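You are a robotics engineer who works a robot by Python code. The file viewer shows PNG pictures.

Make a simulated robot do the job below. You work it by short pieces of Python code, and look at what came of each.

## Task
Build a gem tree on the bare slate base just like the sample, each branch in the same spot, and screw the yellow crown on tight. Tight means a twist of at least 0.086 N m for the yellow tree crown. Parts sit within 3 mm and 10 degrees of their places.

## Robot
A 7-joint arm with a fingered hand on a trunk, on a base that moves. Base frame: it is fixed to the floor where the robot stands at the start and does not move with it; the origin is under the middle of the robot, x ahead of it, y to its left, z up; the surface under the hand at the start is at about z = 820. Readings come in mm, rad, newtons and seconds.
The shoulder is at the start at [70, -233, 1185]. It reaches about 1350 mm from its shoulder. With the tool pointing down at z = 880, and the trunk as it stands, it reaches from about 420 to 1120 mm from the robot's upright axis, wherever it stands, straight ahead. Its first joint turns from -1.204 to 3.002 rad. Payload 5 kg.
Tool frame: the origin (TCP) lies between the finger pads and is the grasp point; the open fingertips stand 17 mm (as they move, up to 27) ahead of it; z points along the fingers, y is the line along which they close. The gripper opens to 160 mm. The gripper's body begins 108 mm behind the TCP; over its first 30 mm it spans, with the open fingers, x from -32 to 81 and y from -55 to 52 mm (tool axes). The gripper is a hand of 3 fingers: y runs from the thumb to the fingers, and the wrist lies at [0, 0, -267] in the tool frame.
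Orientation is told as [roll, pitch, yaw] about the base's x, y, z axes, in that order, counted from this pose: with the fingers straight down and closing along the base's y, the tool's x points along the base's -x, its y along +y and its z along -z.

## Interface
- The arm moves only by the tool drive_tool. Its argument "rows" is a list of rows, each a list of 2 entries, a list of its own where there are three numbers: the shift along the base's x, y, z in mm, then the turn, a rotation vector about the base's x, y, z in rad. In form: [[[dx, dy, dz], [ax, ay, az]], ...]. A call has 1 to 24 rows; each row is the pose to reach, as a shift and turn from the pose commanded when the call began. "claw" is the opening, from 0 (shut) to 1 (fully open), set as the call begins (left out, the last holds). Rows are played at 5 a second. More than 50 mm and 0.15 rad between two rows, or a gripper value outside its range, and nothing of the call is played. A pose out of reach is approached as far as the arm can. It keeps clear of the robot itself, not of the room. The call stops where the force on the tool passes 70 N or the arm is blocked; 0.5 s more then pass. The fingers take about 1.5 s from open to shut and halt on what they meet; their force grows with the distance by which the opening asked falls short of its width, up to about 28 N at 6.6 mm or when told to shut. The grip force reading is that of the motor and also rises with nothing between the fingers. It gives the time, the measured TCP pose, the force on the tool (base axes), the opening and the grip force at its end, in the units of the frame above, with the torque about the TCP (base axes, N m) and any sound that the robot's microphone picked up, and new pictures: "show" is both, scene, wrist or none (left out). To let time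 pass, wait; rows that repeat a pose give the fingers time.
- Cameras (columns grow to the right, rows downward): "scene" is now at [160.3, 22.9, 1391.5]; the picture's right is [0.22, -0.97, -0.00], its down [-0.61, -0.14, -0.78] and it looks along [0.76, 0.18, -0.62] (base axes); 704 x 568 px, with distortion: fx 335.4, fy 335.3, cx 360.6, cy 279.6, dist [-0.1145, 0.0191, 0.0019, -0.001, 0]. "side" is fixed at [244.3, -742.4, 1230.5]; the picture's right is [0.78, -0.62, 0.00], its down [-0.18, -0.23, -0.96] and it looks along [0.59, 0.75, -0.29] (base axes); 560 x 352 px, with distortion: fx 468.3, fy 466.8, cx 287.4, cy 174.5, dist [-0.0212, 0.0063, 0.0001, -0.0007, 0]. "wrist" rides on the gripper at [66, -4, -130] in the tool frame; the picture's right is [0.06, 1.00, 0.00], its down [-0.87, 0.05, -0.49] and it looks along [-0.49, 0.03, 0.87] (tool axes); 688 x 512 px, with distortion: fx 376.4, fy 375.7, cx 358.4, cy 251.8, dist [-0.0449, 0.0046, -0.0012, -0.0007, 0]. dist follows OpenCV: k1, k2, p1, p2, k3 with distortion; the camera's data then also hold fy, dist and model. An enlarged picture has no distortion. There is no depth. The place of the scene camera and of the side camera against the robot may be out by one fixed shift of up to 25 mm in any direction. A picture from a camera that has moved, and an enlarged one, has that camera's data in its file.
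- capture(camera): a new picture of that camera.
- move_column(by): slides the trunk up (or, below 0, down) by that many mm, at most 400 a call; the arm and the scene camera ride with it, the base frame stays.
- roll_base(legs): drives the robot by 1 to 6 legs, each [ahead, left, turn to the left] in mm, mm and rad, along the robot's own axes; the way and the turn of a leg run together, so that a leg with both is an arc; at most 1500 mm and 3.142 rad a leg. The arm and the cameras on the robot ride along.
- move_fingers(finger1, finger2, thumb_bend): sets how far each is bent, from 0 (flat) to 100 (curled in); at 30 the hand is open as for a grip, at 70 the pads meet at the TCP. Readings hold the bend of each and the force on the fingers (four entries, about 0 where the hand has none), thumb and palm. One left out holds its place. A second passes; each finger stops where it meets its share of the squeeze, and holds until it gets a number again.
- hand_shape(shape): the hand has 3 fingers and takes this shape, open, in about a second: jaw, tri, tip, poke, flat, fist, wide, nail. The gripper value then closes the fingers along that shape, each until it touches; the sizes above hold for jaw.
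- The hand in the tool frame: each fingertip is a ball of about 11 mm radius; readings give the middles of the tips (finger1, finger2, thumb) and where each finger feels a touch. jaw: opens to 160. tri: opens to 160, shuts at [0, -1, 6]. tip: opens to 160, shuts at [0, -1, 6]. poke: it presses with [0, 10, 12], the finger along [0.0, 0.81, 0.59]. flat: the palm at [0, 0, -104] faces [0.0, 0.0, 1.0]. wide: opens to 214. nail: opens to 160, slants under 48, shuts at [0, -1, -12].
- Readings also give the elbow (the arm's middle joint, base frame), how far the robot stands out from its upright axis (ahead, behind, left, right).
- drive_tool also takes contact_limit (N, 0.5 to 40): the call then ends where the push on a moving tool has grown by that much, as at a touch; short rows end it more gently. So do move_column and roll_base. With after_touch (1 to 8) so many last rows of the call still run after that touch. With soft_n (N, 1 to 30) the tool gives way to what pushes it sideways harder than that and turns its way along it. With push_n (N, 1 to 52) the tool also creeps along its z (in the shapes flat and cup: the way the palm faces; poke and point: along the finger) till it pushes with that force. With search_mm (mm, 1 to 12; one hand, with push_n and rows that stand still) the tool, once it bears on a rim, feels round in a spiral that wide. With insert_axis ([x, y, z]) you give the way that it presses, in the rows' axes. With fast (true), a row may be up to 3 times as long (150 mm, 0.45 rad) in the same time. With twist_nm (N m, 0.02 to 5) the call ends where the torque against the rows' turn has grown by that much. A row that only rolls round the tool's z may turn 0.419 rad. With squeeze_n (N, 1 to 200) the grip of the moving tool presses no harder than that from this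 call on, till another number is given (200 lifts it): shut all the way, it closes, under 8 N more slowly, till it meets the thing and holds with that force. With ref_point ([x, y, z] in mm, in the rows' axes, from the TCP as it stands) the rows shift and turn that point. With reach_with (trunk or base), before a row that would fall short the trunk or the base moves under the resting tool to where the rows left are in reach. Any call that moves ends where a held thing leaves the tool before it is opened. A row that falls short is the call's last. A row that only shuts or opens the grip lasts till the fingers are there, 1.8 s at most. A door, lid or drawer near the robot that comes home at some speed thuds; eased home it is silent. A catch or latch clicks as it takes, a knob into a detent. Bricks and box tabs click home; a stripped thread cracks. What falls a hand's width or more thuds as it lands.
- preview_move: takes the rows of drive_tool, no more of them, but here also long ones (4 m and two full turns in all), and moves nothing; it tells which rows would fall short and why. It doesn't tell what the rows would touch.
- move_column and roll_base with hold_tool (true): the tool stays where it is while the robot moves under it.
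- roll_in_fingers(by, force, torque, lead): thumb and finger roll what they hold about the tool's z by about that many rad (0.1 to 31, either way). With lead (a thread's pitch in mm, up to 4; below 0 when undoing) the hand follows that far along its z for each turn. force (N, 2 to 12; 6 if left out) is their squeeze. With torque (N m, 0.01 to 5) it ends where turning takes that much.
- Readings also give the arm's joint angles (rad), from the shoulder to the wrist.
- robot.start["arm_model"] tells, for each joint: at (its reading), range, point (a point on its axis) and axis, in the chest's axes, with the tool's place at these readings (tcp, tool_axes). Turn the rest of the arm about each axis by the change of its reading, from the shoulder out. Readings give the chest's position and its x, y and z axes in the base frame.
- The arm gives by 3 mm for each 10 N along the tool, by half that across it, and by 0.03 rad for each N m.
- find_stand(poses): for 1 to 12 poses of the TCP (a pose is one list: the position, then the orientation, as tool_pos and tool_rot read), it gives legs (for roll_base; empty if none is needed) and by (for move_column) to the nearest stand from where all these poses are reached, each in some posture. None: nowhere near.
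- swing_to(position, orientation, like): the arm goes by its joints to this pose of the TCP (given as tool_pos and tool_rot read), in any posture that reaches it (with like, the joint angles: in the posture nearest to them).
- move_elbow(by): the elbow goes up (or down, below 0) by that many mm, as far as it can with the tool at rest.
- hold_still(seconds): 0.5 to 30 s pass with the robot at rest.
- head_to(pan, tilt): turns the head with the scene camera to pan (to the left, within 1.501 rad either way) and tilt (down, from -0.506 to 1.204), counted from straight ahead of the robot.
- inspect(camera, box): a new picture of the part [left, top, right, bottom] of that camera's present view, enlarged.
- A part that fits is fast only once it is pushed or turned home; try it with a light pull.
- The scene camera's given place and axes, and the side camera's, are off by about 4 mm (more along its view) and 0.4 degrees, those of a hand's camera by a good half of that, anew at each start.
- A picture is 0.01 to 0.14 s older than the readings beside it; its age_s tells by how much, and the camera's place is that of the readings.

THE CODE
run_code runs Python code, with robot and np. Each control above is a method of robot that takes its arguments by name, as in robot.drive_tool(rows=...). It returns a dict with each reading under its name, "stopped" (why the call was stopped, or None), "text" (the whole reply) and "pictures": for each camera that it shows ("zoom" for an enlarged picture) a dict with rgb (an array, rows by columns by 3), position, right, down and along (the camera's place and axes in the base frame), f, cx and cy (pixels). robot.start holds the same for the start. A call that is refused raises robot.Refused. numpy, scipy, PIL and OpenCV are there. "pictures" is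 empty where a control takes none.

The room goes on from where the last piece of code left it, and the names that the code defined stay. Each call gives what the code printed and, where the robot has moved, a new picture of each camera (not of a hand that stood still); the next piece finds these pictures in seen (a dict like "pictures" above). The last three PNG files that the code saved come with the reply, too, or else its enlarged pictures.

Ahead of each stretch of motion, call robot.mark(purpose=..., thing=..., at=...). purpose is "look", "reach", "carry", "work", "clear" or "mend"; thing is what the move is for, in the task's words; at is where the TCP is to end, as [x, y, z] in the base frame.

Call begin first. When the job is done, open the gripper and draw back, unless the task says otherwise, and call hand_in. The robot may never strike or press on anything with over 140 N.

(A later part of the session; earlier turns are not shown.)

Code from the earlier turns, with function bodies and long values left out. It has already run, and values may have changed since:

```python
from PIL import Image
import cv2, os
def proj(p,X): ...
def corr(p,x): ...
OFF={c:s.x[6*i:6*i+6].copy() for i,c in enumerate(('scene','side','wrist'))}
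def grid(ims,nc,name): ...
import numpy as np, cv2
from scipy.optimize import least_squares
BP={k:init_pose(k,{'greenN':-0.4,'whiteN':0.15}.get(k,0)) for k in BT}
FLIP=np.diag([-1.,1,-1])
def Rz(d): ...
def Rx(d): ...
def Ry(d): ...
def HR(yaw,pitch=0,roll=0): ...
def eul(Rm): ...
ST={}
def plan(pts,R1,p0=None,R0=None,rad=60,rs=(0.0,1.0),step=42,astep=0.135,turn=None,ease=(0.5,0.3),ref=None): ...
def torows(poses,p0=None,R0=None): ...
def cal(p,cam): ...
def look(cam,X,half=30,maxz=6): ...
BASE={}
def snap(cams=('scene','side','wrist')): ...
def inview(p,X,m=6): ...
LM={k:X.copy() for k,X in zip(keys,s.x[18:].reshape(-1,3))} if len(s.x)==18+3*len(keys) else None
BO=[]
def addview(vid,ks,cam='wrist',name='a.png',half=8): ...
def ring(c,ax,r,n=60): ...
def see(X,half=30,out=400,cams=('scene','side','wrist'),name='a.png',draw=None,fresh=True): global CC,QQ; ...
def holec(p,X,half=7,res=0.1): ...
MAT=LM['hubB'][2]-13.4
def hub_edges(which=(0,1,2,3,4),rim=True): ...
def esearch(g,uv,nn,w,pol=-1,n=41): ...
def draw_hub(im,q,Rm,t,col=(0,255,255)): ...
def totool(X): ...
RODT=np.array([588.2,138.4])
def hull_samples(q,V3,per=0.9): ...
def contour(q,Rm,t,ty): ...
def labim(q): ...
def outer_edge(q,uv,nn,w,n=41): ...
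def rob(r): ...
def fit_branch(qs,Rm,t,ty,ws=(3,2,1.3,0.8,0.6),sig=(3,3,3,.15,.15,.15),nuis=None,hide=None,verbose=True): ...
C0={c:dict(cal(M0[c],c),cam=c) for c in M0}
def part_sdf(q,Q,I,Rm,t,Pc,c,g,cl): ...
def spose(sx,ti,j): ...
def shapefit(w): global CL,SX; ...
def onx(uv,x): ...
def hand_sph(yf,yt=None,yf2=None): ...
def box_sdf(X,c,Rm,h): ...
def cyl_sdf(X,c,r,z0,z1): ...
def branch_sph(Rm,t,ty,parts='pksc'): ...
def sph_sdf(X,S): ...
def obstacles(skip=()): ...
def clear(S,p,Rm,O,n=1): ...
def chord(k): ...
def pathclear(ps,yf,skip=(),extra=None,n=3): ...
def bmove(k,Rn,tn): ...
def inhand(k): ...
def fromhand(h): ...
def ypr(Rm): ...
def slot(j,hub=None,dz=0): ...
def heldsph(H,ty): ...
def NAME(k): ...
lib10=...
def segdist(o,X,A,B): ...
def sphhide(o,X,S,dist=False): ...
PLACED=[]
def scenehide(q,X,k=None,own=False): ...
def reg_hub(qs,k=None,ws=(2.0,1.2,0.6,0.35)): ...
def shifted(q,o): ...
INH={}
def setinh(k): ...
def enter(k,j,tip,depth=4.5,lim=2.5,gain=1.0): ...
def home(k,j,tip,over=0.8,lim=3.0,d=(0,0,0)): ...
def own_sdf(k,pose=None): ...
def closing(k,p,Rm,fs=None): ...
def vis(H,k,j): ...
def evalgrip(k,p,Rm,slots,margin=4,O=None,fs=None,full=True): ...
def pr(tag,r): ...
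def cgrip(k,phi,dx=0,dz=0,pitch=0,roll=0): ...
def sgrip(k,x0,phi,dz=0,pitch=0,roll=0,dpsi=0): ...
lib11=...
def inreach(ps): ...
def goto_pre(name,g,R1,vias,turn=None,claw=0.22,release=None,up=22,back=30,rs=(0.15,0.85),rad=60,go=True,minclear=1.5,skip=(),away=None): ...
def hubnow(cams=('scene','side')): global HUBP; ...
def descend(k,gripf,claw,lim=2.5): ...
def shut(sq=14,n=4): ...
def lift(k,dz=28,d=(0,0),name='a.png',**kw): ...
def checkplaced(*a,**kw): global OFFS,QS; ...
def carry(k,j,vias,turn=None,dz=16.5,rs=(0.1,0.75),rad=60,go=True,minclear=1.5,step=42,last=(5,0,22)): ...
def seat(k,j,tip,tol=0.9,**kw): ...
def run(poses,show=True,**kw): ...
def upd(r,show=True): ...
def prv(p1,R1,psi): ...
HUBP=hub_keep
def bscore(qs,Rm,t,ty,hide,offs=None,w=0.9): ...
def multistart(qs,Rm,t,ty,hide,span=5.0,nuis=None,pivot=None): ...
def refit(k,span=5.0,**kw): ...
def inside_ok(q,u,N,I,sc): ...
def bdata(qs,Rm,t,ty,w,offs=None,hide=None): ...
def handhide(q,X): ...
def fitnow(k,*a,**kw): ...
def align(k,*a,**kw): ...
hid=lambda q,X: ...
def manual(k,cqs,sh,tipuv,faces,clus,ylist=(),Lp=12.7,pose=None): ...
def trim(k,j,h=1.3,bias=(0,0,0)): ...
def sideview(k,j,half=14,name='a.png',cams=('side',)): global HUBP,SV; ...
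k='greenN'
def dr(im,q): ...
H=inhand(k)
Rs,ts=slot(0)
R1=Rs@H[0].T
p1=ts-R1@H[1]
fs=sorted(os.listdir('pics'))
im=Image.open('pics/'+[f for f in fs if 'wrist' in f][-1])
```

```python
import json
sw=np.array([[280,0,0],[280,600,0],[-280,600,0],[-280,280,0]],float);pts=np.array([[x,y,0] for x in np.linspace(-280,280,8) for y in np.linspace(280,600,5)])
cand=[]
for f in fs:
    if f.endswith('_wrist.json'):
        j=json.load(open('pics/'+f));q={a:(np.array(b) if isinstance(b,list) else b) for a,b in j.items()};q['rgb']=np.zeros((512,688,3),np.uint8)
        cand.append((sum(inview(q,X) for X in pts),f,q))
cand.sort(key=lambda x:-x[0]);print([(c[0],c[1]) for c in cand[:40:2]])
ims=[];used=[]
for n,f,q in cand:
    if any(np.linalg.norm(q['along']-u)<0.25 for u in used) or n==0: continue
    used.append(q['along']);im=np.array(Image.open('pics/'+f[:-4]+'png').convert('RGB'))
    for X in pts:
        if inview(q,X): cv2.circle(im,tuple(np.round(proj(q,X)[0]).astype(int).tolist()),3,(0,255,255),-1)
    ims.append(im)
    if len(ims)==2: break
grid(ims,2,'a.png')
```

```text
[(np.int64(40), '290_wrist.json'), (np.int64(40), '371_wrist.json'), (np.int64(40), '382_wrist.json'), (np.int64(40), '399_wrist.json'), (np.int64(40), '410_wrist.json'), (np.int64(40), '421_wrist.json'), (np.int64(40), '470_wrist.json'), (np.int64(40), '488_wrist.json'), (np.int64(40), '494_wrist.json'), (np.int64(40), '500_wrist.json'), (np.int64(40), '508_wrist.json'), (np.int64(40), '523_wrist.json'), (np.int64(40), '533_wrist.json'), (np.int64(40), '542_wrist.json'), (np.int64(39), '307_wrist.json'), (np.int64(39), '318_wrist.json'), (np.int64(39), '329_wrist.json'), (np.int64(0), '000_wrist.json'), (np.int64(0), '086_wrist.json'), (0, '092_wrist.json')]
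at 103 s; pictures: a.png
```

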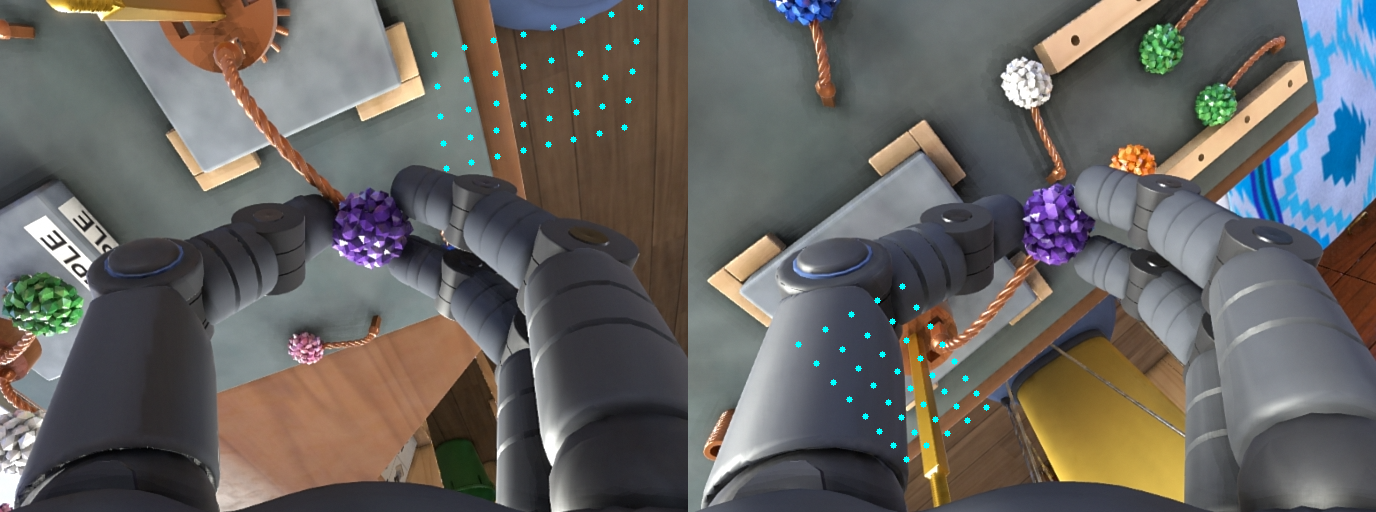

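```python
H=inhand(k)
robot.mark(purpose='carry',thing=NAME(k),at=ST['p'].round(1).tolist())
r=robot.roll_base(legs=[[0,250,0]],hold_tool=True);upd(r);print(r['robot x, y, heading'],r['joint angles'])
r=robot.head_to(pan=-0.24,tilt=0.72);upd(r);BP[k]=fromhand(H)
snap();print(BASE['scene']['position'])
BO0=list(BO);addview('s1',['r1h2','r1h3','r1h4','r2h1','r2h2','r2h3','r3h2','r3h3','r3h4','hubA','hubC','spA','spB'],cam='scene',name='b.png')
```

```text
t 108.4  p [606.6, -142.0, 885.0] rpy [  -0.3   -1.  -157.6] F [-0.8, 0.0, 0.7] open 18.8 ff [4.2 4.5 8.2 0. ] {}
[0.6, 249.5, -0.002] [2.316, 0.972, -2.403, 2.169, -1.216, 0.232, -2.468]
t 109.7  p [606.5, -141.7, 885.2] rpy [  -0.2   -1.  -157.6] F [0.1, 0.3, -0.7] open 18.8 ff [4.3 4.5 8.2 0. ] {}
[ 155.6  215.5 1382.6]
r1h2 [ 1.13 -0.66] 30.6; r1h3 [ 1.06 -0.69] 30.9; r1h4 [ 0.96 -0.7 ] 31.0; r2h1 [ 1.14 -0.82] 31.1; r2h2 [ 1.12 -0.87] 31.2; r2h3 [ 1.25 -0.76] 30.9; r3h2 [ 1.01 -0.73] 30.8; r3h3 [ 1.09 -0.65] 30.3; r3h4 [ 1.16 -0.61] 30.4; hubA [ 1.07 -0.57] 38.7; hubC [ 1.09 -0.64] 38.9; spA [0.16 0.18] 59.2; spB [0.41 0.06] 59.9;
at 110 s; pictures: scene, wrist, side, b.png
```

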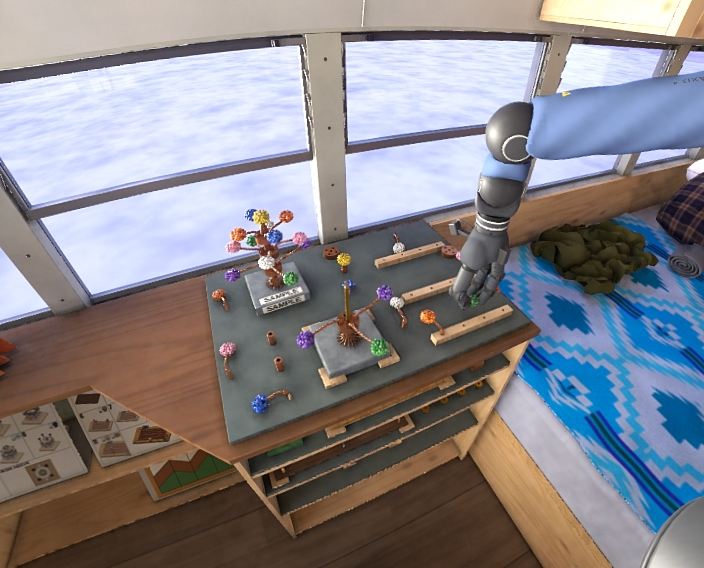

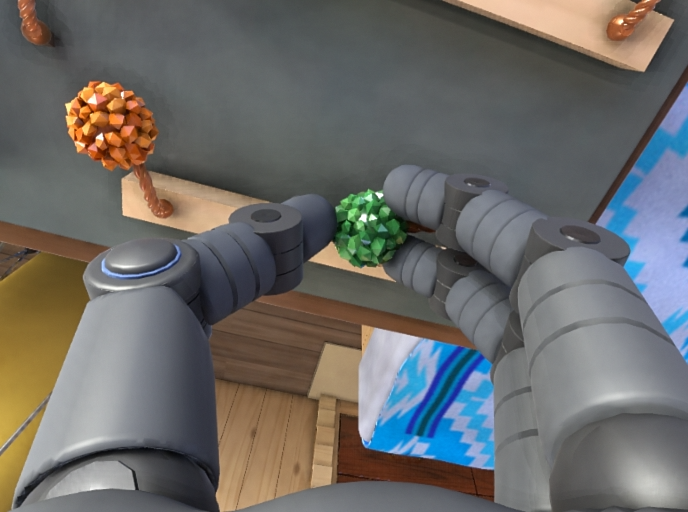

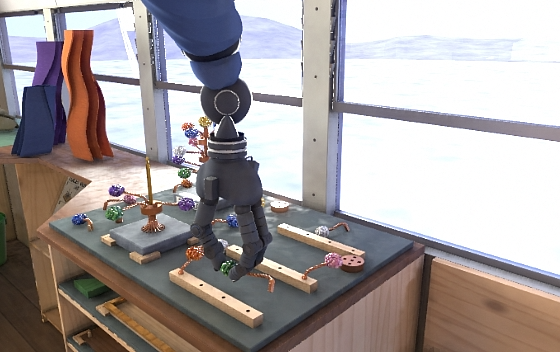

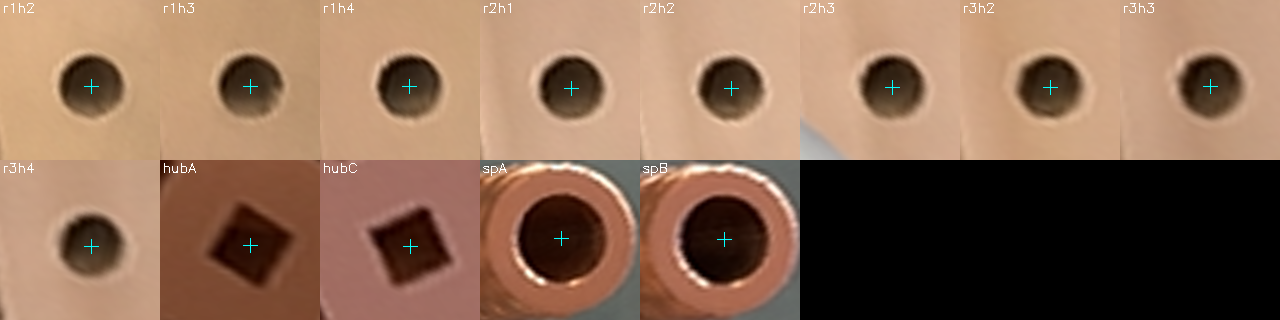

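```python
obs=[o for o in BO if o[0]=='s1'];BO[:]=BO0;x0=OFF['scene'].copy()
def res(x): return np.r_[np.concatenate([(proj(corr(o[2],x),LM[o[3]])[0]-o[4])/(1.0 if o[3][0]=='s' else 0.5) for o in obs]),(x-x0)/([2.]*3+[0.003]*3)]
s_=least_squares(res,x0,x_scale='jac');OFF['scene']=s_.x;print(s_.x-x0,np.abs(s_.fun[:-6]).max())
C0['scene']=dict(C0['scene']);SCENEPOS=cal(BASE['scene'],'scene')['position']
lib11=lib11.replace("else C0[c]['position']","else SCENEPOS if c=='scene' else C0[c]['position']");exec(lib11)
BP[k]=fitnow(k,name=None,fresh=False);setinh(k);print(ypr(FLIP@inhand(k)[0]),inhand(k)[1])
hubnow()
if carry(k,0,[[620,-95,965],[655,70,1062],[672,172,1050]],turn=-96,dz=20.5,last=(2,0,25),step=36,rs=(0.08,0.68),rad=50,minclear=3):
    tip=align(k,0,wide=True,ws=(3.5,2.5,1.5,0.9,0.6))
```

```text
[-0.62  -0.401 -0.33   0.001 -0.     0.   ] 1.540745489361143
 t [ 629.07 -221.83  877.73] ypr [106.   22.4  39.6] sd [0.1  0.12 0.1 ] [0.23 0.63 0.22] offs [[-0.02, -0.02, -0.0], [0.54, 0.19, -0.65]] inl [[34, 5, 3, 34], [46, 20, 48, 29], [0, 0, 3, 44]]
[-96.803  22.504  38.514] [-9.592 82.704  7.39 ]
hub ypr [10.1 -2.9  0.5] offs [[-0.17, -0.87, -0.01], [-0.14, 0.09, 0.11]] inl [(67, 67), (42, 42)]
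hub ypr [10.  -2.9  0.6] offs [[-0.17, -0.88, -0.01], [-0.17, 0.11, 0.11]] inl [(68, 68), (42, 42)]
20 [-21.1  40.6 105.8] [668.4 176.5 966.3]
clear [((4.0, 19), 'rod'), ((7.6, 19), 'stack'), ((12.9, 19), 'purpleR'), ((13.2, 19), 'purpleM'), ((27.3, 0), 'rack1')]
t 114.2  p [668.6, 177.1, 969.1] rpy [-21.1  40.5 105.9] F [0.4, 0.6, -0.4] open 18.8 ff [4.9 6.  9.  0. ] {}
  track err [0.2 0.6 2.8] [0.04 0.04 0.12] dq [101, -1103, 82, 32, 1, -174, 2503]
hub ypr [10.1 -2.9  0.5] offs [[-0.15, -0.94, 0.03], [-0.15, 0.09, 0.1], [-0.0, -0.0, 0.0]] inl [(65, 66), (42, 42), (0, 0)]
 t [600.27 139.22 934.81] ypr [10.8 -2.5  1.3] sd [0.05 0.07 0.08] [0.36 0.23 0.27] offs [] inl [[13, 11, 0, 0], [32, 14, 0, 0], [0, 0, 0, 0], [0, 0, 40, 3], [0, 0, 62, 14], [0, 0, 3, 33]]
 slip in hand: peg [0.53 0.07 1.87] turn [0.6 0.3 0.7]
 TIP (out,left,up) [-1.13 -0.65  9.98] shoulder [-1.03 -0.85 23.18] ypr [0.8 0.4 0.9]
at 114 s; pictures: scene, wrist, side, a.png
```

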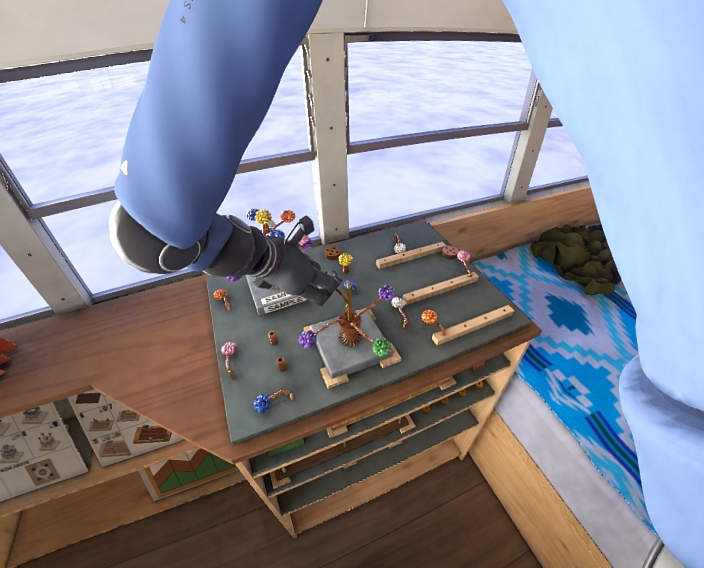

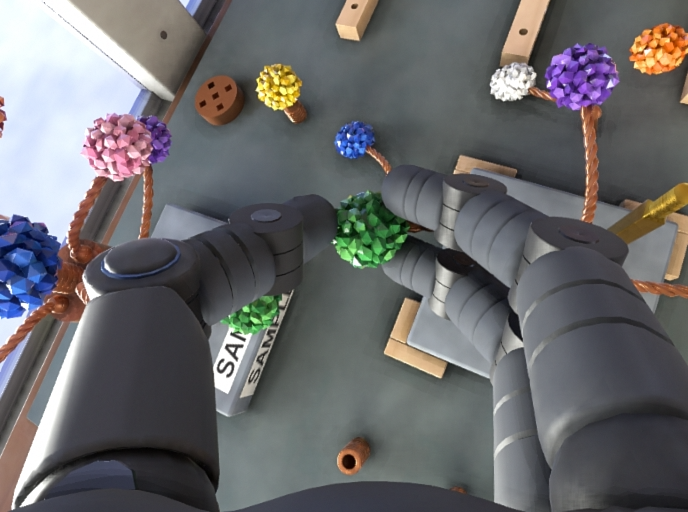

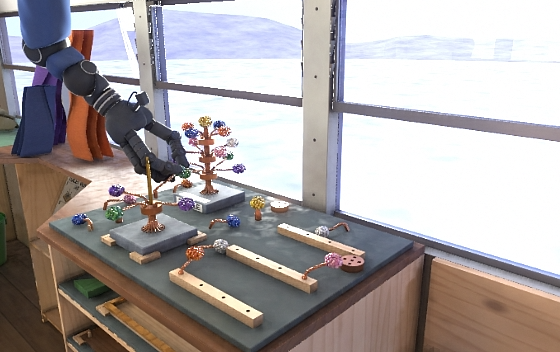

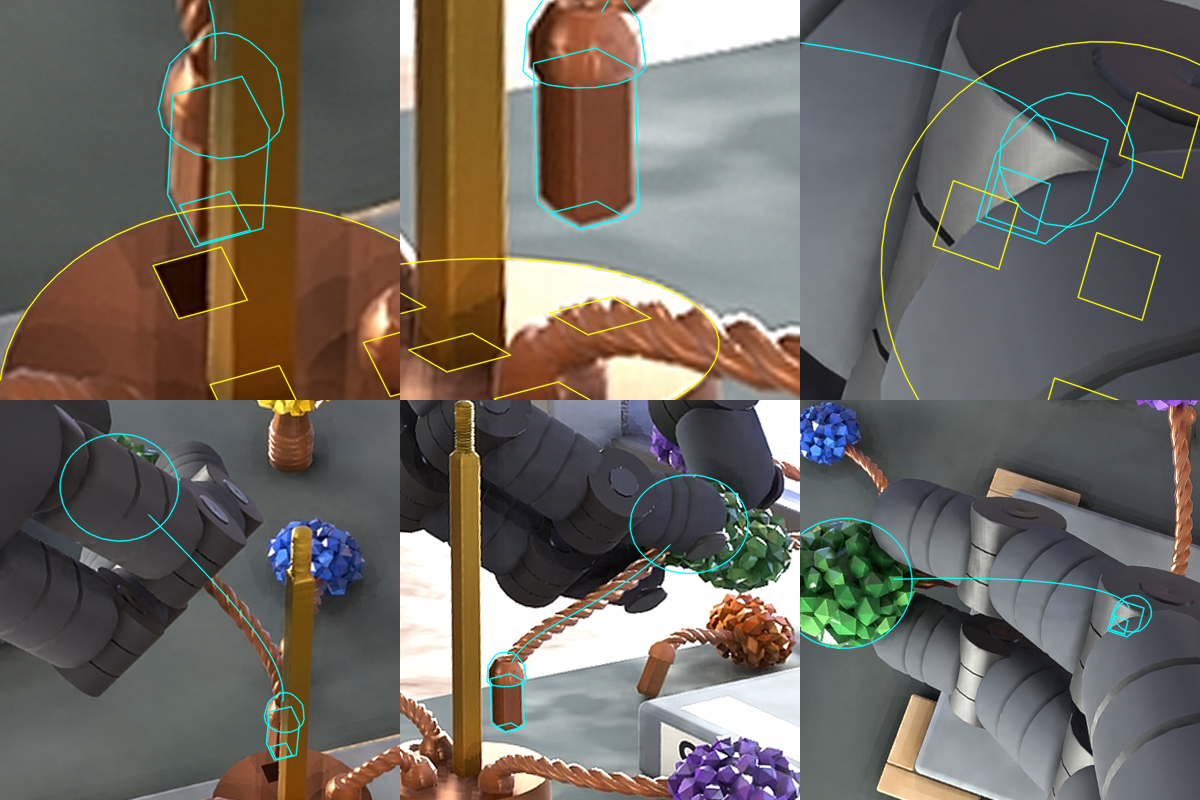

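```python
C2=('scene','side')
tip=align(k,0,cams=C2,name=None,fresh=False)
trim(k,0,h=1.8,bias=(0,0.6,0));tip=align(k,0,cams=C2)
```

```text
hub ypr [10.1 -3.   0.5] offs [[-0.14, -0.94, 0.04], [-0.15, 0.09, 0.09]] inl [(66, 67), (42, 42)]
 t [600.27 139.21 934.85] ypr [11.5 -2.1  1.7] sd [0.05 0.07 0.07] [0.36 0.26 0.37] offs [] inl [[14, 11, 0, 0], [27, 14, 0, 0], [0, 0, 39, 5], [0, 0, 63, 11]]
 TIP (out,left,up) [-1.22 -0.57 10.03] shoulder [-1.02 -0.87 23.22] ypr [1.4 0.8 1.3]
move [ 1.91  0.17 -8.37] [-1.2 -0.5 -1.4]
t 115.3  p [670.0, 177.1, 959.3] rpy [-21.1  41.8 104.2] F [0.3, 0.2, 0.1] open 18.6 ff [4.8 6.  8.9 0. ] {}
  track err [-0.5 -0.2 -1.4] [-0.08  0.07 -0.25] dq [-21, -30, -11, -21, -21, 14, 22]
hub ypr [10.3 -2.9  0.5] offs [[-0.13, -0.94, 0.04], [-0.17, 0.11, 0.11]] inl [(53, 54), (36, 36)]
 t [601.28 139.62 926.41] ypr [ 9.9 -2.5  0.3] sd [0.06 0.07 0.14] [0.37 0.33 0.35] offs [] inl [[15, 12, 0, 0], [10, 15, 0, 0], [0, 0, 41, 8], [0, 0, 63, 16]]
 TIP (out,left,up) [-0.5  -0.83  1.56] shoulder [-0.42 -0.77 14.76] ypr [-0.4  0.4 -0.3]
at 115 s; pictures: scene, wrist, side, a.png
```

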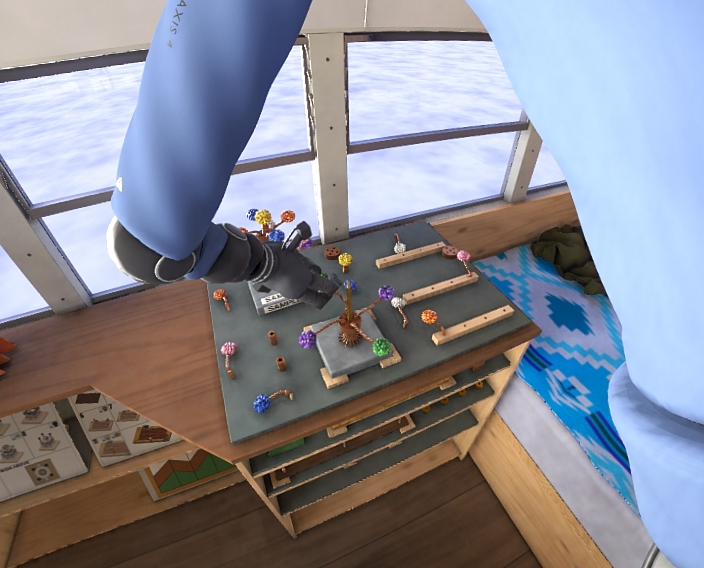

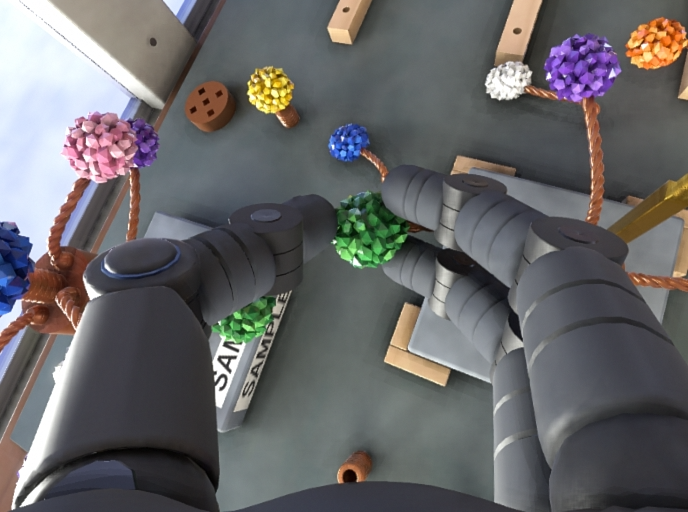

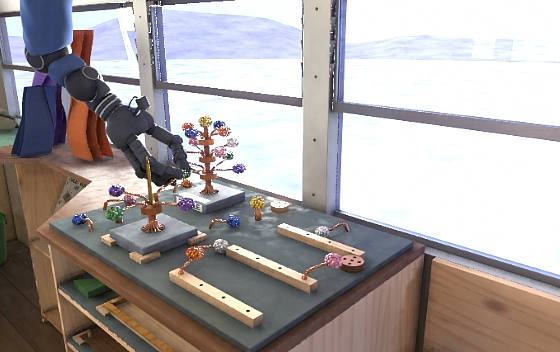

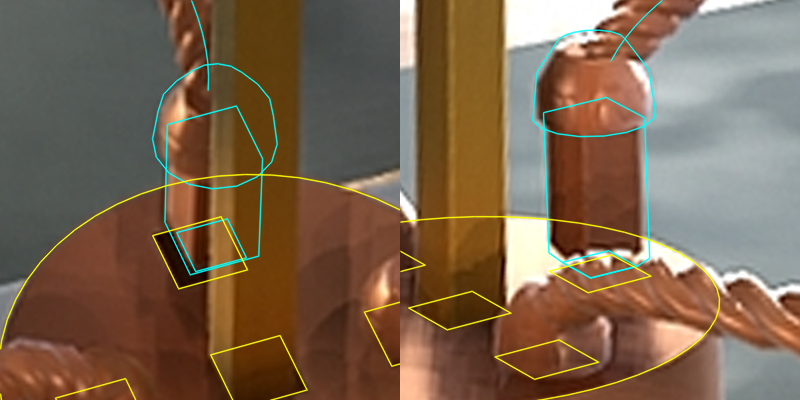

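```python
def seat(k,j,tip,tol=1.1,depth=3.2,**kw):
    if max(abs(tip[0]),abs(tip[1]))>tol or tip[2]>3.5: print('not centred yet');return tip
    robot.mark(purpose='work',thing=NAME(k),at=bmove(k,*slot(j))[0].round(1).tolist())
    r=enter(k,j,tip,depth=depth);tip=align(k,j,name='b.png',**kw);Rs,ts=slot(j);e=ypr(Rs.T@BP[k][0])
    if tip[2]<-1.6 and abs(e[1])<3 and abs(e[2])<3.5 and max(abs(tip[0]),abs(tip[1]))<1.0:
        r=home(k,j,tip,over=0.9);tip=align(k,j,name='b.png',**kw)
    else: print('NOT IN')
    return tip
tip=seat(k,0,tip,cams=C2)
```

```text
t 117.3 stopped in row 5: the force on the tool changed by as much a p [670.3, 178.6, 956.1] rpy [-21.1  42.1 104.2] F [3.0, -0.1, 0.4] open 18.3 ff [ 5.2  5.4 10.7  0.1] {}
  track err [-0.   0.6  1.5] [-0.22 -0.06 -0.06] dq [-8, -5, -2, -2, 0, -5, 6]
hub ypr [13.4 -0.7  0.4] offs [[-0.28, -0.86, -0.1], [-0.24, 0.03, -0.17]] inl [(50, 50), (35, 36)]
 t [601.67 140.59 923.19] ypr [10.8 -1.3  1.7] sd [0.05 0.07 0.13] [0.41 0.33 0.36] offs [] inl [[9, 12, 0, 0], [22, 19, 0, 0], [0, 0, 44, 11], [0, 0, 62, 12]]
 TIP (out,left,up) [-0.32 -0.36 -1.17] shoulder [-0.47 -0.65 12.02] ypr [-2.6 -0.6  1.3]
NOT IN
at 117 s; pictures: scene, wrist, side, b.png
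```

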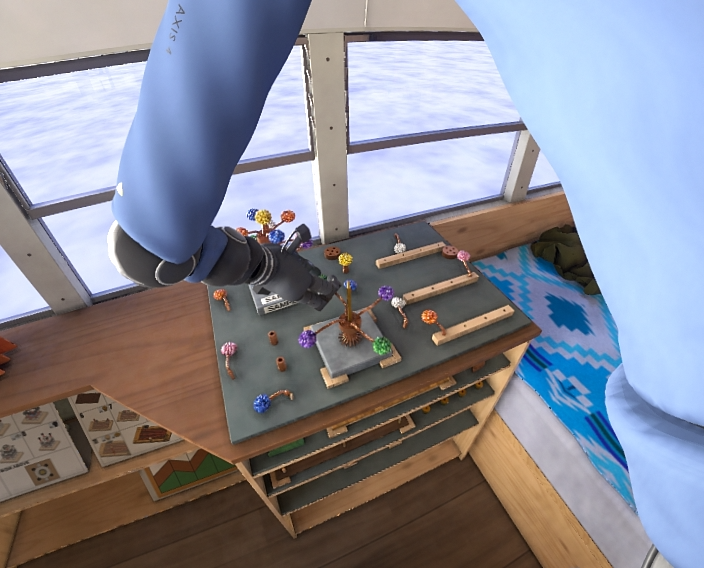

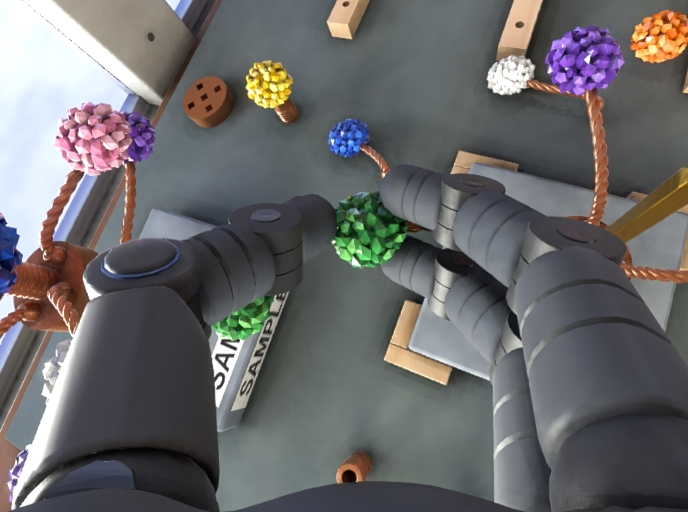

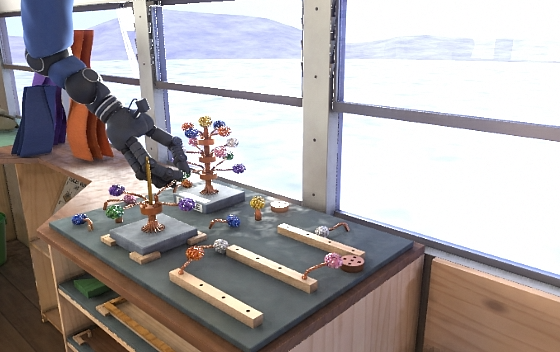

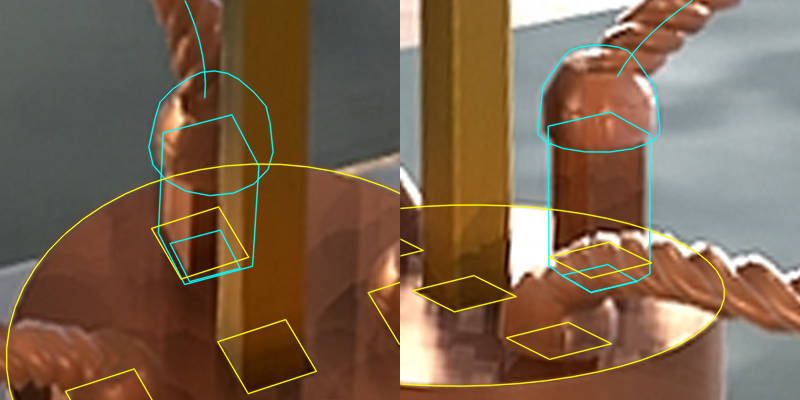

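```python
Rs,ts=slot(0);d=Rs@[1.0,0,0];H=inhand(k)
r=run([(ST['p']+d+[0,0,-z],ST['R']) for z in(0,0.8,1.8,2.8,3.8)],contact_limit=3);BP[k]=fromhand(H);print(r['ft_force'],r['torque'])
tip=align(k,0,cams=C2)
```

```text
t 118.7  p [670.3, 177.7, 951.6] rpy [-21.1  41.9 104.2] F [-0.9, -0.6, -0.5] open 18.3 ff [4.5 5.8 8.  0. ] {}
  track err [-1.  -1.1 -0.7] [0.11 0.03 0.06] dq [-7, -2, -3, -3, 0, -4, 1]
[-0.9, -0.6, -0.5] [0.02, 0.04, 0.0]
hub ypr [17.2 -1.   0.4] offs [[-0.3, -0.82, -0.12], [-0.25, 0.07, -0.07]] inl [(54, 61), (35, 38)]
 t [602.43 140.48 918.77] ypr [10.5 -2.   0.8] sd [0.07 0.07 0.16] [0.58 0.45 0.46] offs [] inl [[4, 10, 0, 0], [10, 17, 0, 0], [0, 0, 41, 8], [0, 0, 63, 10]]
 TIP (out,left,up) [ 0.36 -1.87 -5.65] shoulder [ 0.11 -1.89  7.55] ypr [-6.7 -1.1  0.2]
at 119 s; pictures: scene, wrist, side, a.png
```

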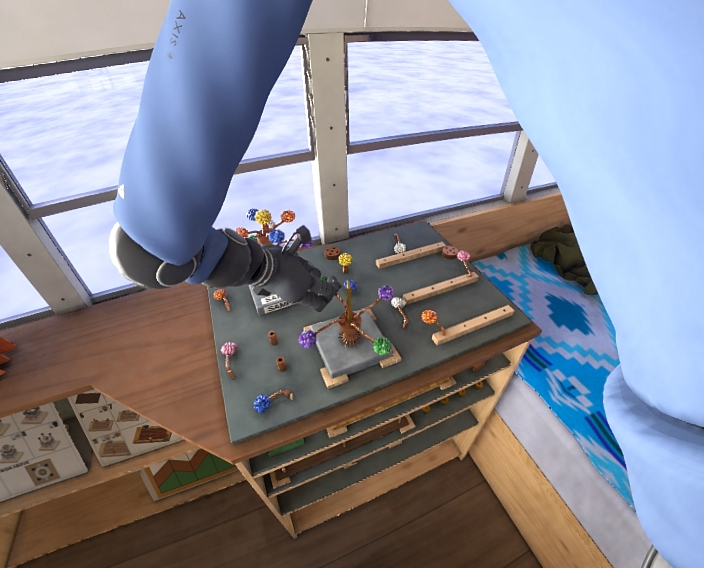

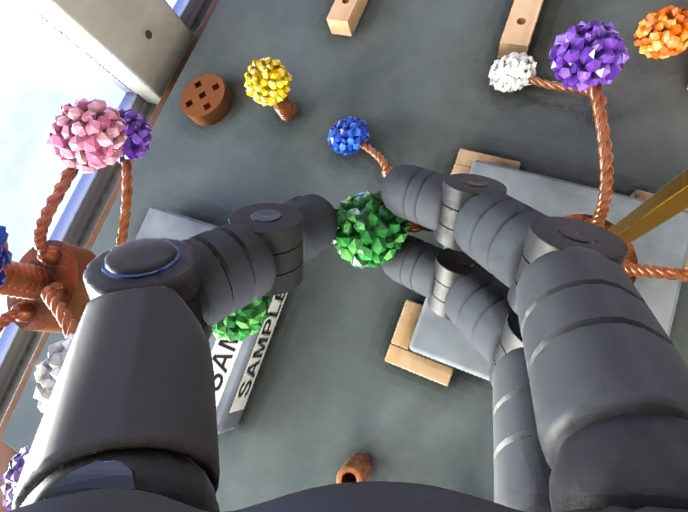

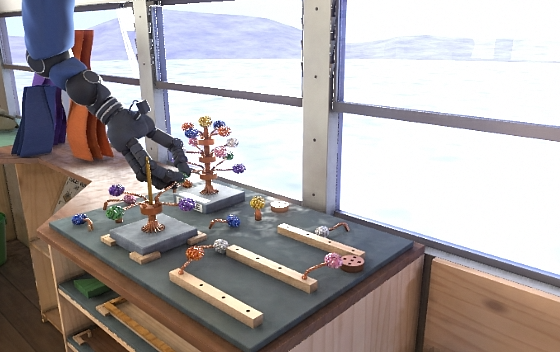

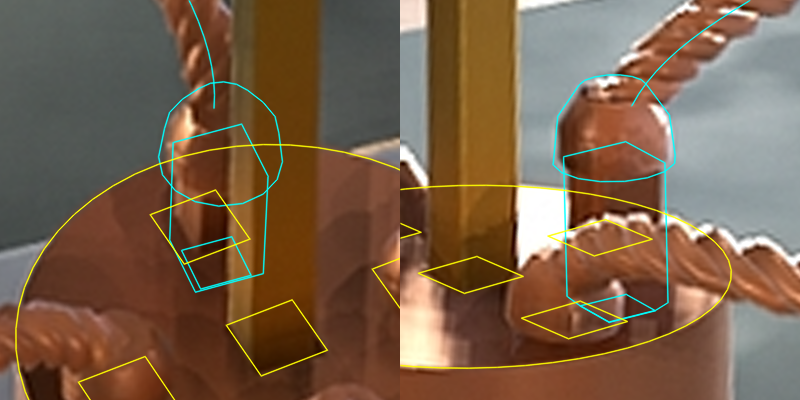

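```python
lib10=lib10.replace("[x[:3]/[0.02,0.02,0.06]]","[x[:3]/[0.02,0.02,0.04 if sum((d[5]==1).sum() for d in dat)>20 else 0.002]]")
_a=align;_f=fitnow;_P=PLACED;_I=INH
exec(lib10);_align=align;align=_a;PLACED=_P;INH=_I
HUBP=(Rz(9.8)@Ry(-1.0)@Rx(0.4),HUBP[1])
r=home(k,0,tip,over=0.9);tip=align(k,0,cams=C2)
```

```text
t 120.2  p [671.6, 178.6, 943.6] rpy [-21.1  42.1 104.1] F [0.5, -0.7, -0.6] open 18.4 ff [4.7 5.4 7.8 0. ] {}
  track err [1.3 0.9 0.5] [-0.12  0.01 -0.15] dq [-16, -7, -5, -4, -1, -10, 11]
hub ypr [ 9.8 -0.1  0.4] offs [[-0.15, -0.63, -0.02], [-0.13, 0.01, -0.1]] inl [(48, 48), (35, 35)]
Traceback (most recent call last):
  File "code85", line 5, in <module>
    r=home(k,0,tip,over=0.9);tip=align(k,0,cams=C2)
                                 ~~~~~^^^^^^^^^^^^^
TypeError: loop of ufunc does not support argument 0 of type function which has no callable cos method
at 120 s; pictures: scene, wrist, side, 615_zoom.png, 616_zoom.png, 617_zoom.png
```

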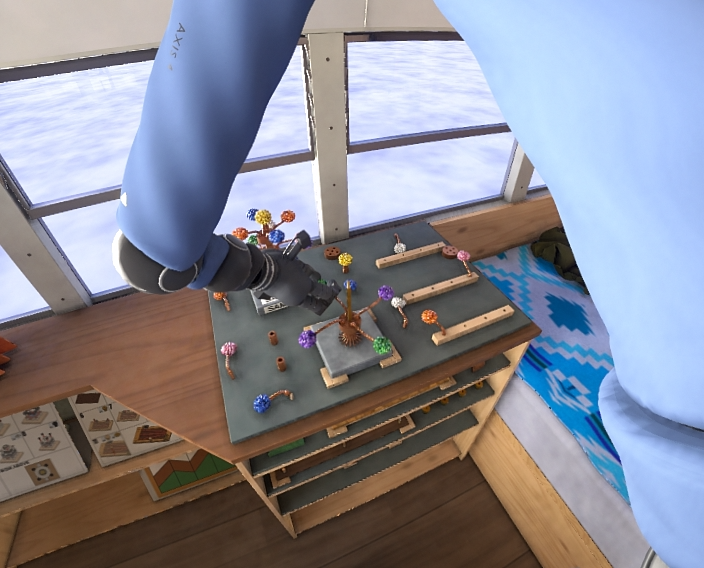

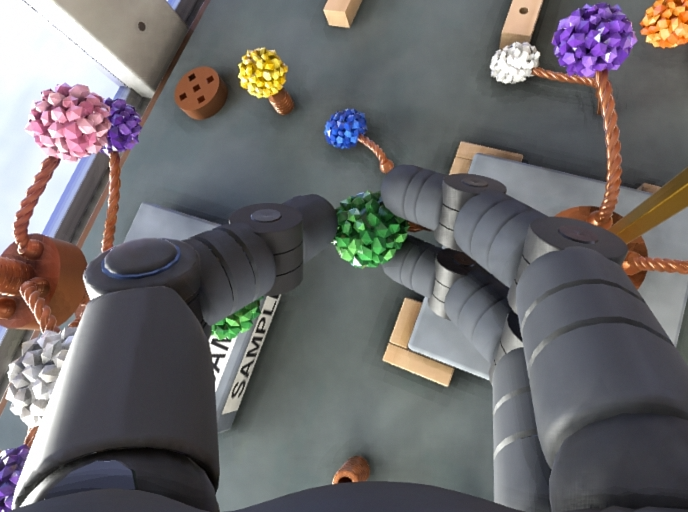

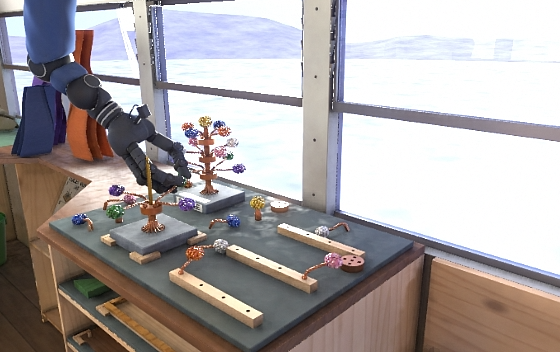

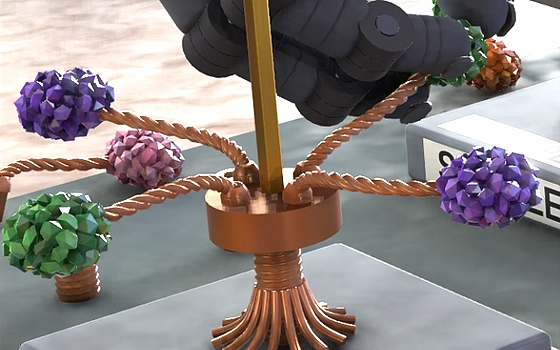

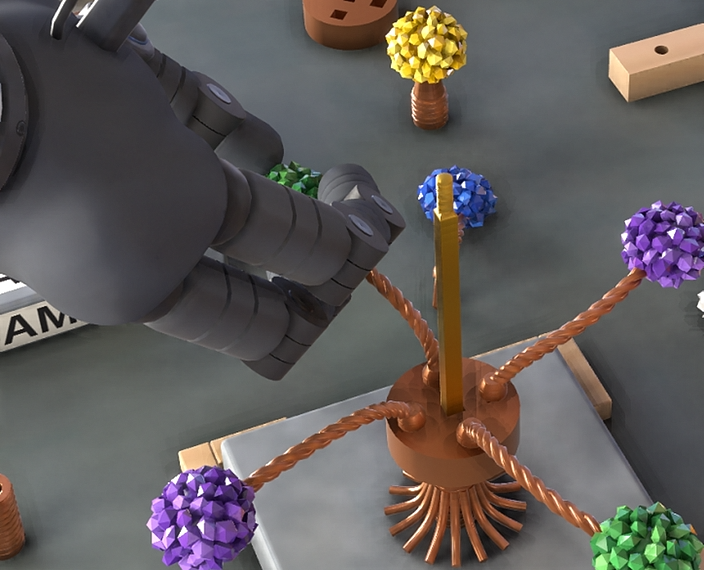

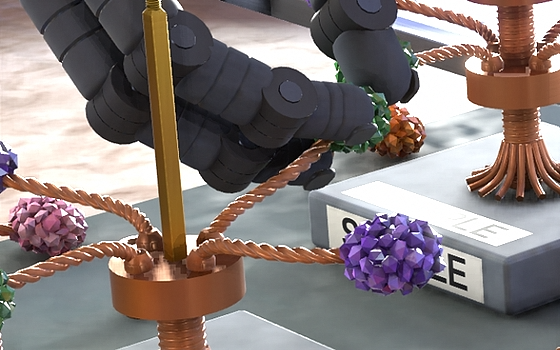

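```python
ALIGNW=align;_a=np.linspace(0,2*np.pi,16,endpoint=False)
tip=align(k,0,cams=C2,fresh=False)
BP[k]=(slot(0)[0]@Ry(3),slot(0)[1]);PLACED.append(k);HUBP=(Rz(9.8),HUBP[1]);BP['greenM']=(slot(2)[0]@Ry(3),slot(2)[1])
O=obstacles(('spB',));O.pop('rod');O['stack']=lambda X:cyl_sdf(X,RODT,22,897,911)
S,I=hand_sph(12,13);S2,_=hand_sph(22)
for psi in range(-35,60,10):
    R1=HR(psi);p=np.r_[RODT,911+24+5.5]-R1[:,1]*4.5;print(psi,clear(S,p,R1,O,1),clear(S2,p,R1,O,1),end=' | ')
```

```text
hub ypr [ 9.8 -0.1  0.3] offs [[-0.16, -0.65, -0.03], [-0.14, 0.01, -0.11]] inl [(48, 48), (35, 35)]
 t [602.23 140.69 910.75] ypr [10.5 -1.5  0.2] sd [0.17 0.15 0.17] [1.21 0.61 0.55] offs [] inl [[0, 7, 0, 0], [0, 9, 0, 0], [0, 0, 43, 8], [0, 0, 63, 11]]
 TIP (out,left,up) [  0.28   0.1  -13.46] shoulder [-0.05  0.11 -0.26] ypr [ 0.7 -1.4 -0.1]
-35 [(2.0, 'greenN')] [(-1.4, 'greenN')] | -25 [(0.1, 'greenN')] [(-0.1, 'purpleR')] | -15 [(0.3, 'greenN')] [(-0.0, 'purpleR')] | -5 [(-0.6, 'purpleM')] [(0.0, 'purpleM')] | 5 [(0.4, 'purpleM')] [(-2.3, 'purpleM')] | 15 [(0.1, 'purpleM')] [(-1.2, 'purpleM')] | 25 [(-0.5, 'purpleM')] [(-1.4, 'purpleM')] | 35 [(-0.2, 'greenM')] [(-0.4, 'purpleR')] | 45 [(0.3, 'greenM')] [(-0.1, 'purpleR')] | 55 [(2.1, 'purpleR')] [(-1.4, 'greenM')] |
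at 120 s; pictures: a.png
```

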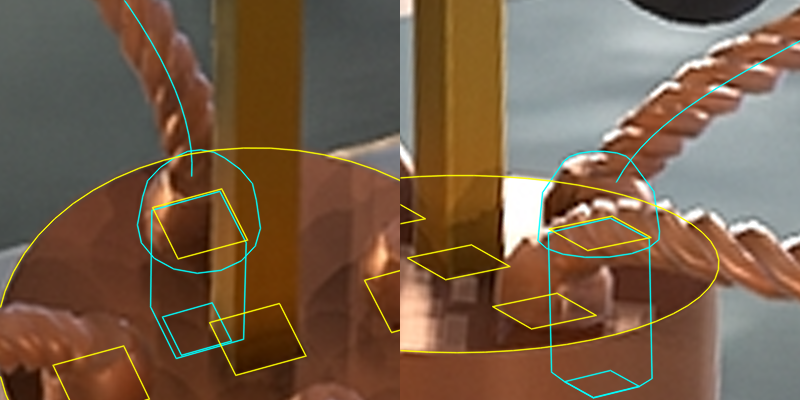

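```python
S,I=hand_sph(22)
for sp in('spA','spB'):
    O=obstacles((sp,));out=[]
    for psi in range(-75,200,20):
        R1=HR(psi);p=np.r_[LM[sp][:2],MAT+24+5.5]-R1[:,1]*4.5;out.append((psi,)+min(clear(S,p+[0,0,z],R1,O,1)[0] for z in(0,30,60,100,140)))
    print(sp,out)
```

```text
spA [(-75, 13.2, 'spB'), (-55, 8.5, 'purpleR'), (-35, -10.5, 'purpleR'), (-15, -27.4, 'purpleR'), (5, -15.0, 'purpleR'), (25, 4.3, 'purpleR'), (45, 18.7, 'blueL'), (65, 15.0, 'blueL'), (85, 14.5, 'spB'), (105, 9.6, 'purpleR'), (125, -5.1, 'purpleR'), (145, -20.5, 'purpleR'), (165, -13.8, 'purpleR'), (185, -21.7, 'purpleR')]
spB [(-75, 8.4, 'sample'), (-55, 13.0, 'purpleR'), (-35, 17.1, 'purpleR'), (-15, 28.1, 'blocks'), (5, 26.5, 'blocks'), (25, 19.7, 'sample'), (45, 4.4, 'sample'), (65, 1.3, 'sample'), (85, -4.2, 'sample'), (105, 10.8, 'sample'), (125, 9.9, 'spA'), (145, 3.1, 'sample'), (165, -4.4, 'sample'), (185, 9.2, 'sample')]
at 120 s; pictures: none, as the robot has not moved
```

```python
R1=HR(55);g=np.r_[LM['spA'][:2],MAT+24+5.5]-R1[:,1]*4.0
if goto_pre('first spacer',g,R1,[[585,262,1005]],claw=0.19,release='green branch',away=ST['p']-ST['R'][:,2]*62,rs=(0.22,0.8),minclear=-0.5,up=20,rad=40):
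    snap();checkplaced('greenN',0)
    q=look('wrist',LM['spA'],14);h=holec(q,LM['spA'],8);h=holec(q,h[0],7);print(h,totool(h[0]))
```

```text
14 [ 0.  0. 55.] [567.3 278.1 861.3]
clear [((1.3, 0), 'greenN'), ((12.5, 13), 'spA'), ((13.6, 0), 'rod'), ((18.2, 0), 'sample'), ((19.0, 0), 'purpleR')]
t 124.6  p [566.4, 277.0, 879.9] rpy [ 0.   0.  54.8] F [0.1, -0.2, 0.5] open 29.6 ff [0. 0. 0. 0.] {}
  track err [-0.9 -1.1 -1.4] [-0.    0.   -0.23] dq [-225, 418, 253, 2, 267, 206, 832]
hub ypr [9.8 0.2 0.2] offs [[-0.11, -0.52, -0.01], [-0.08, -0.04, -0.18]] inl [(48, 49), (34, 35)]
hub ypr [9.8 0.2 0.2] offs [[-0.12, -0.53, -0.02], [-0.07, -0.03, -0.16]] inl [(48, 49), (34, 35)]
 t [602.42 139.99 911.32] ypr [ 9.8  2.8 -0. ] sd [0.15 0.18 0.19] [1.02 0.55 0.28] offs [[-0.04, -0.01, -0.04]] inl [[0, 11, 63, 55], [0, 7, 63, 37]]
 seated greenN shoulder [ 0.02 -0.6   0.37] ypr [ 0.   2.6 -0.2] cluster off [ 0.9 -0.5 -3.1]
(array([563.274, 279.331, 862.792]), 59.760000000000005) [-0.102  3.898 17.108]
at 125 s; pictures: scene, wrist, side, b.png
```

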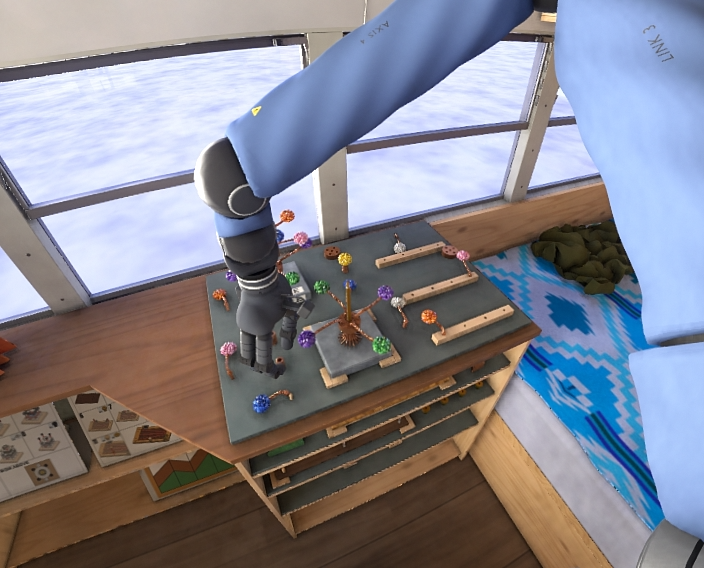

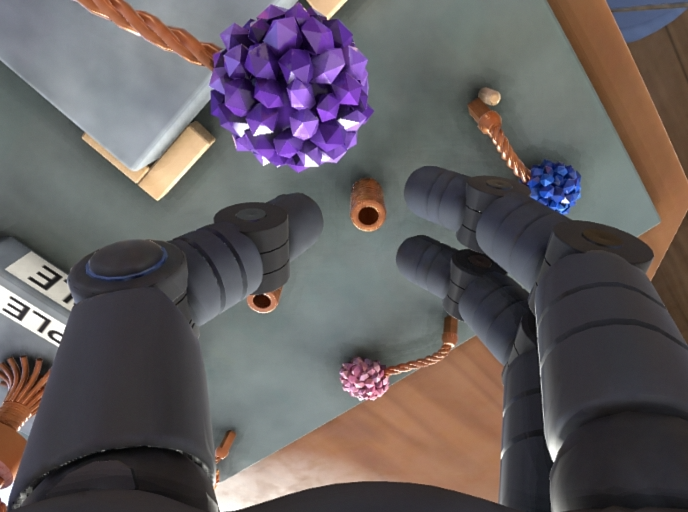

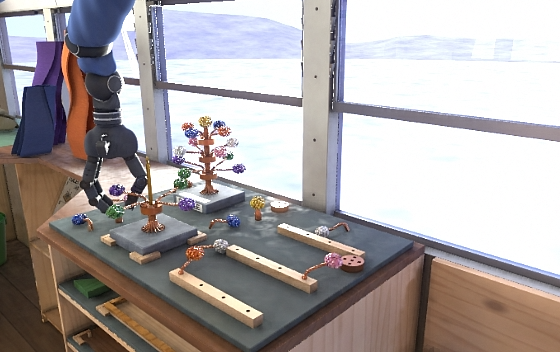

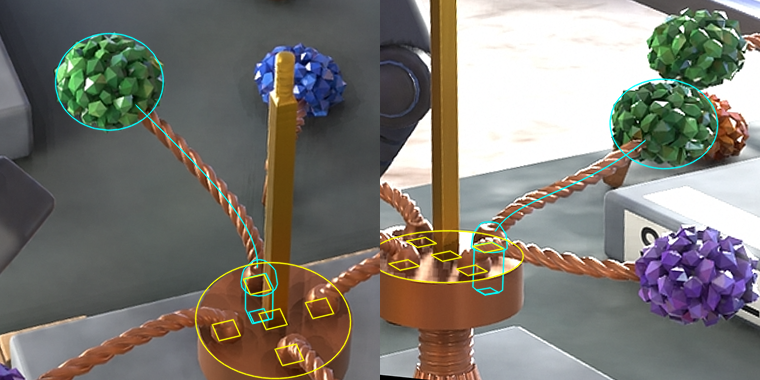

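```python
st=totool(h[0]);g=ST['p']+ST['R']@(st-[1.1,3.6,-1.5])
robot.mark(purpose='reach',thing='first spacer',at=g.round(1).tolist())
d=g-ST['p'];r=run([(ST['p']+d*[1,1,f],ST['R']) for f in(0.25,0.55,0.82,1)],claw=0.13)
r=shut(10,5);print(r.get('touch'),r['fingertips'])
see(ST['p']-[0,0,12],30,400)
```

```text
t 125.8  p [567.7, 279.0, 861.7] rpy [ 0.   0.  54.8] F [-0.1, 0.1, -1.1] open 20.5 ff [0.1 0.  0.1 0.1] {}
  track err [0.9 0.8 0.4] [0. 0. 0.] dq [-28, -7, -12, -6, 3, -32, -3]
t 127.7  p [568.0, 279.4, 861.4] rpy [ 0.   0.  54.8] F [-0.5, 0.0, 0.0] open 2.7 ff [4.2 4.1 6.7 0.1] {}
  track err [ 0.3  0.4 -0.3] [0. 0. 0.] dq [-2, -2, 0, 0, 0, 0, 0]
[[6.7, 5.7, 4.8], [-8.2, 5.3, 5.1], [-0.2, -2.8, 3.5]] [[15.2, 9.2, 6.3], [-15.1, 8.2, 5.0], [-0.1, -11.8, 3.9]]
at 128 s; pictures: scene, wrist, side, a.png
```

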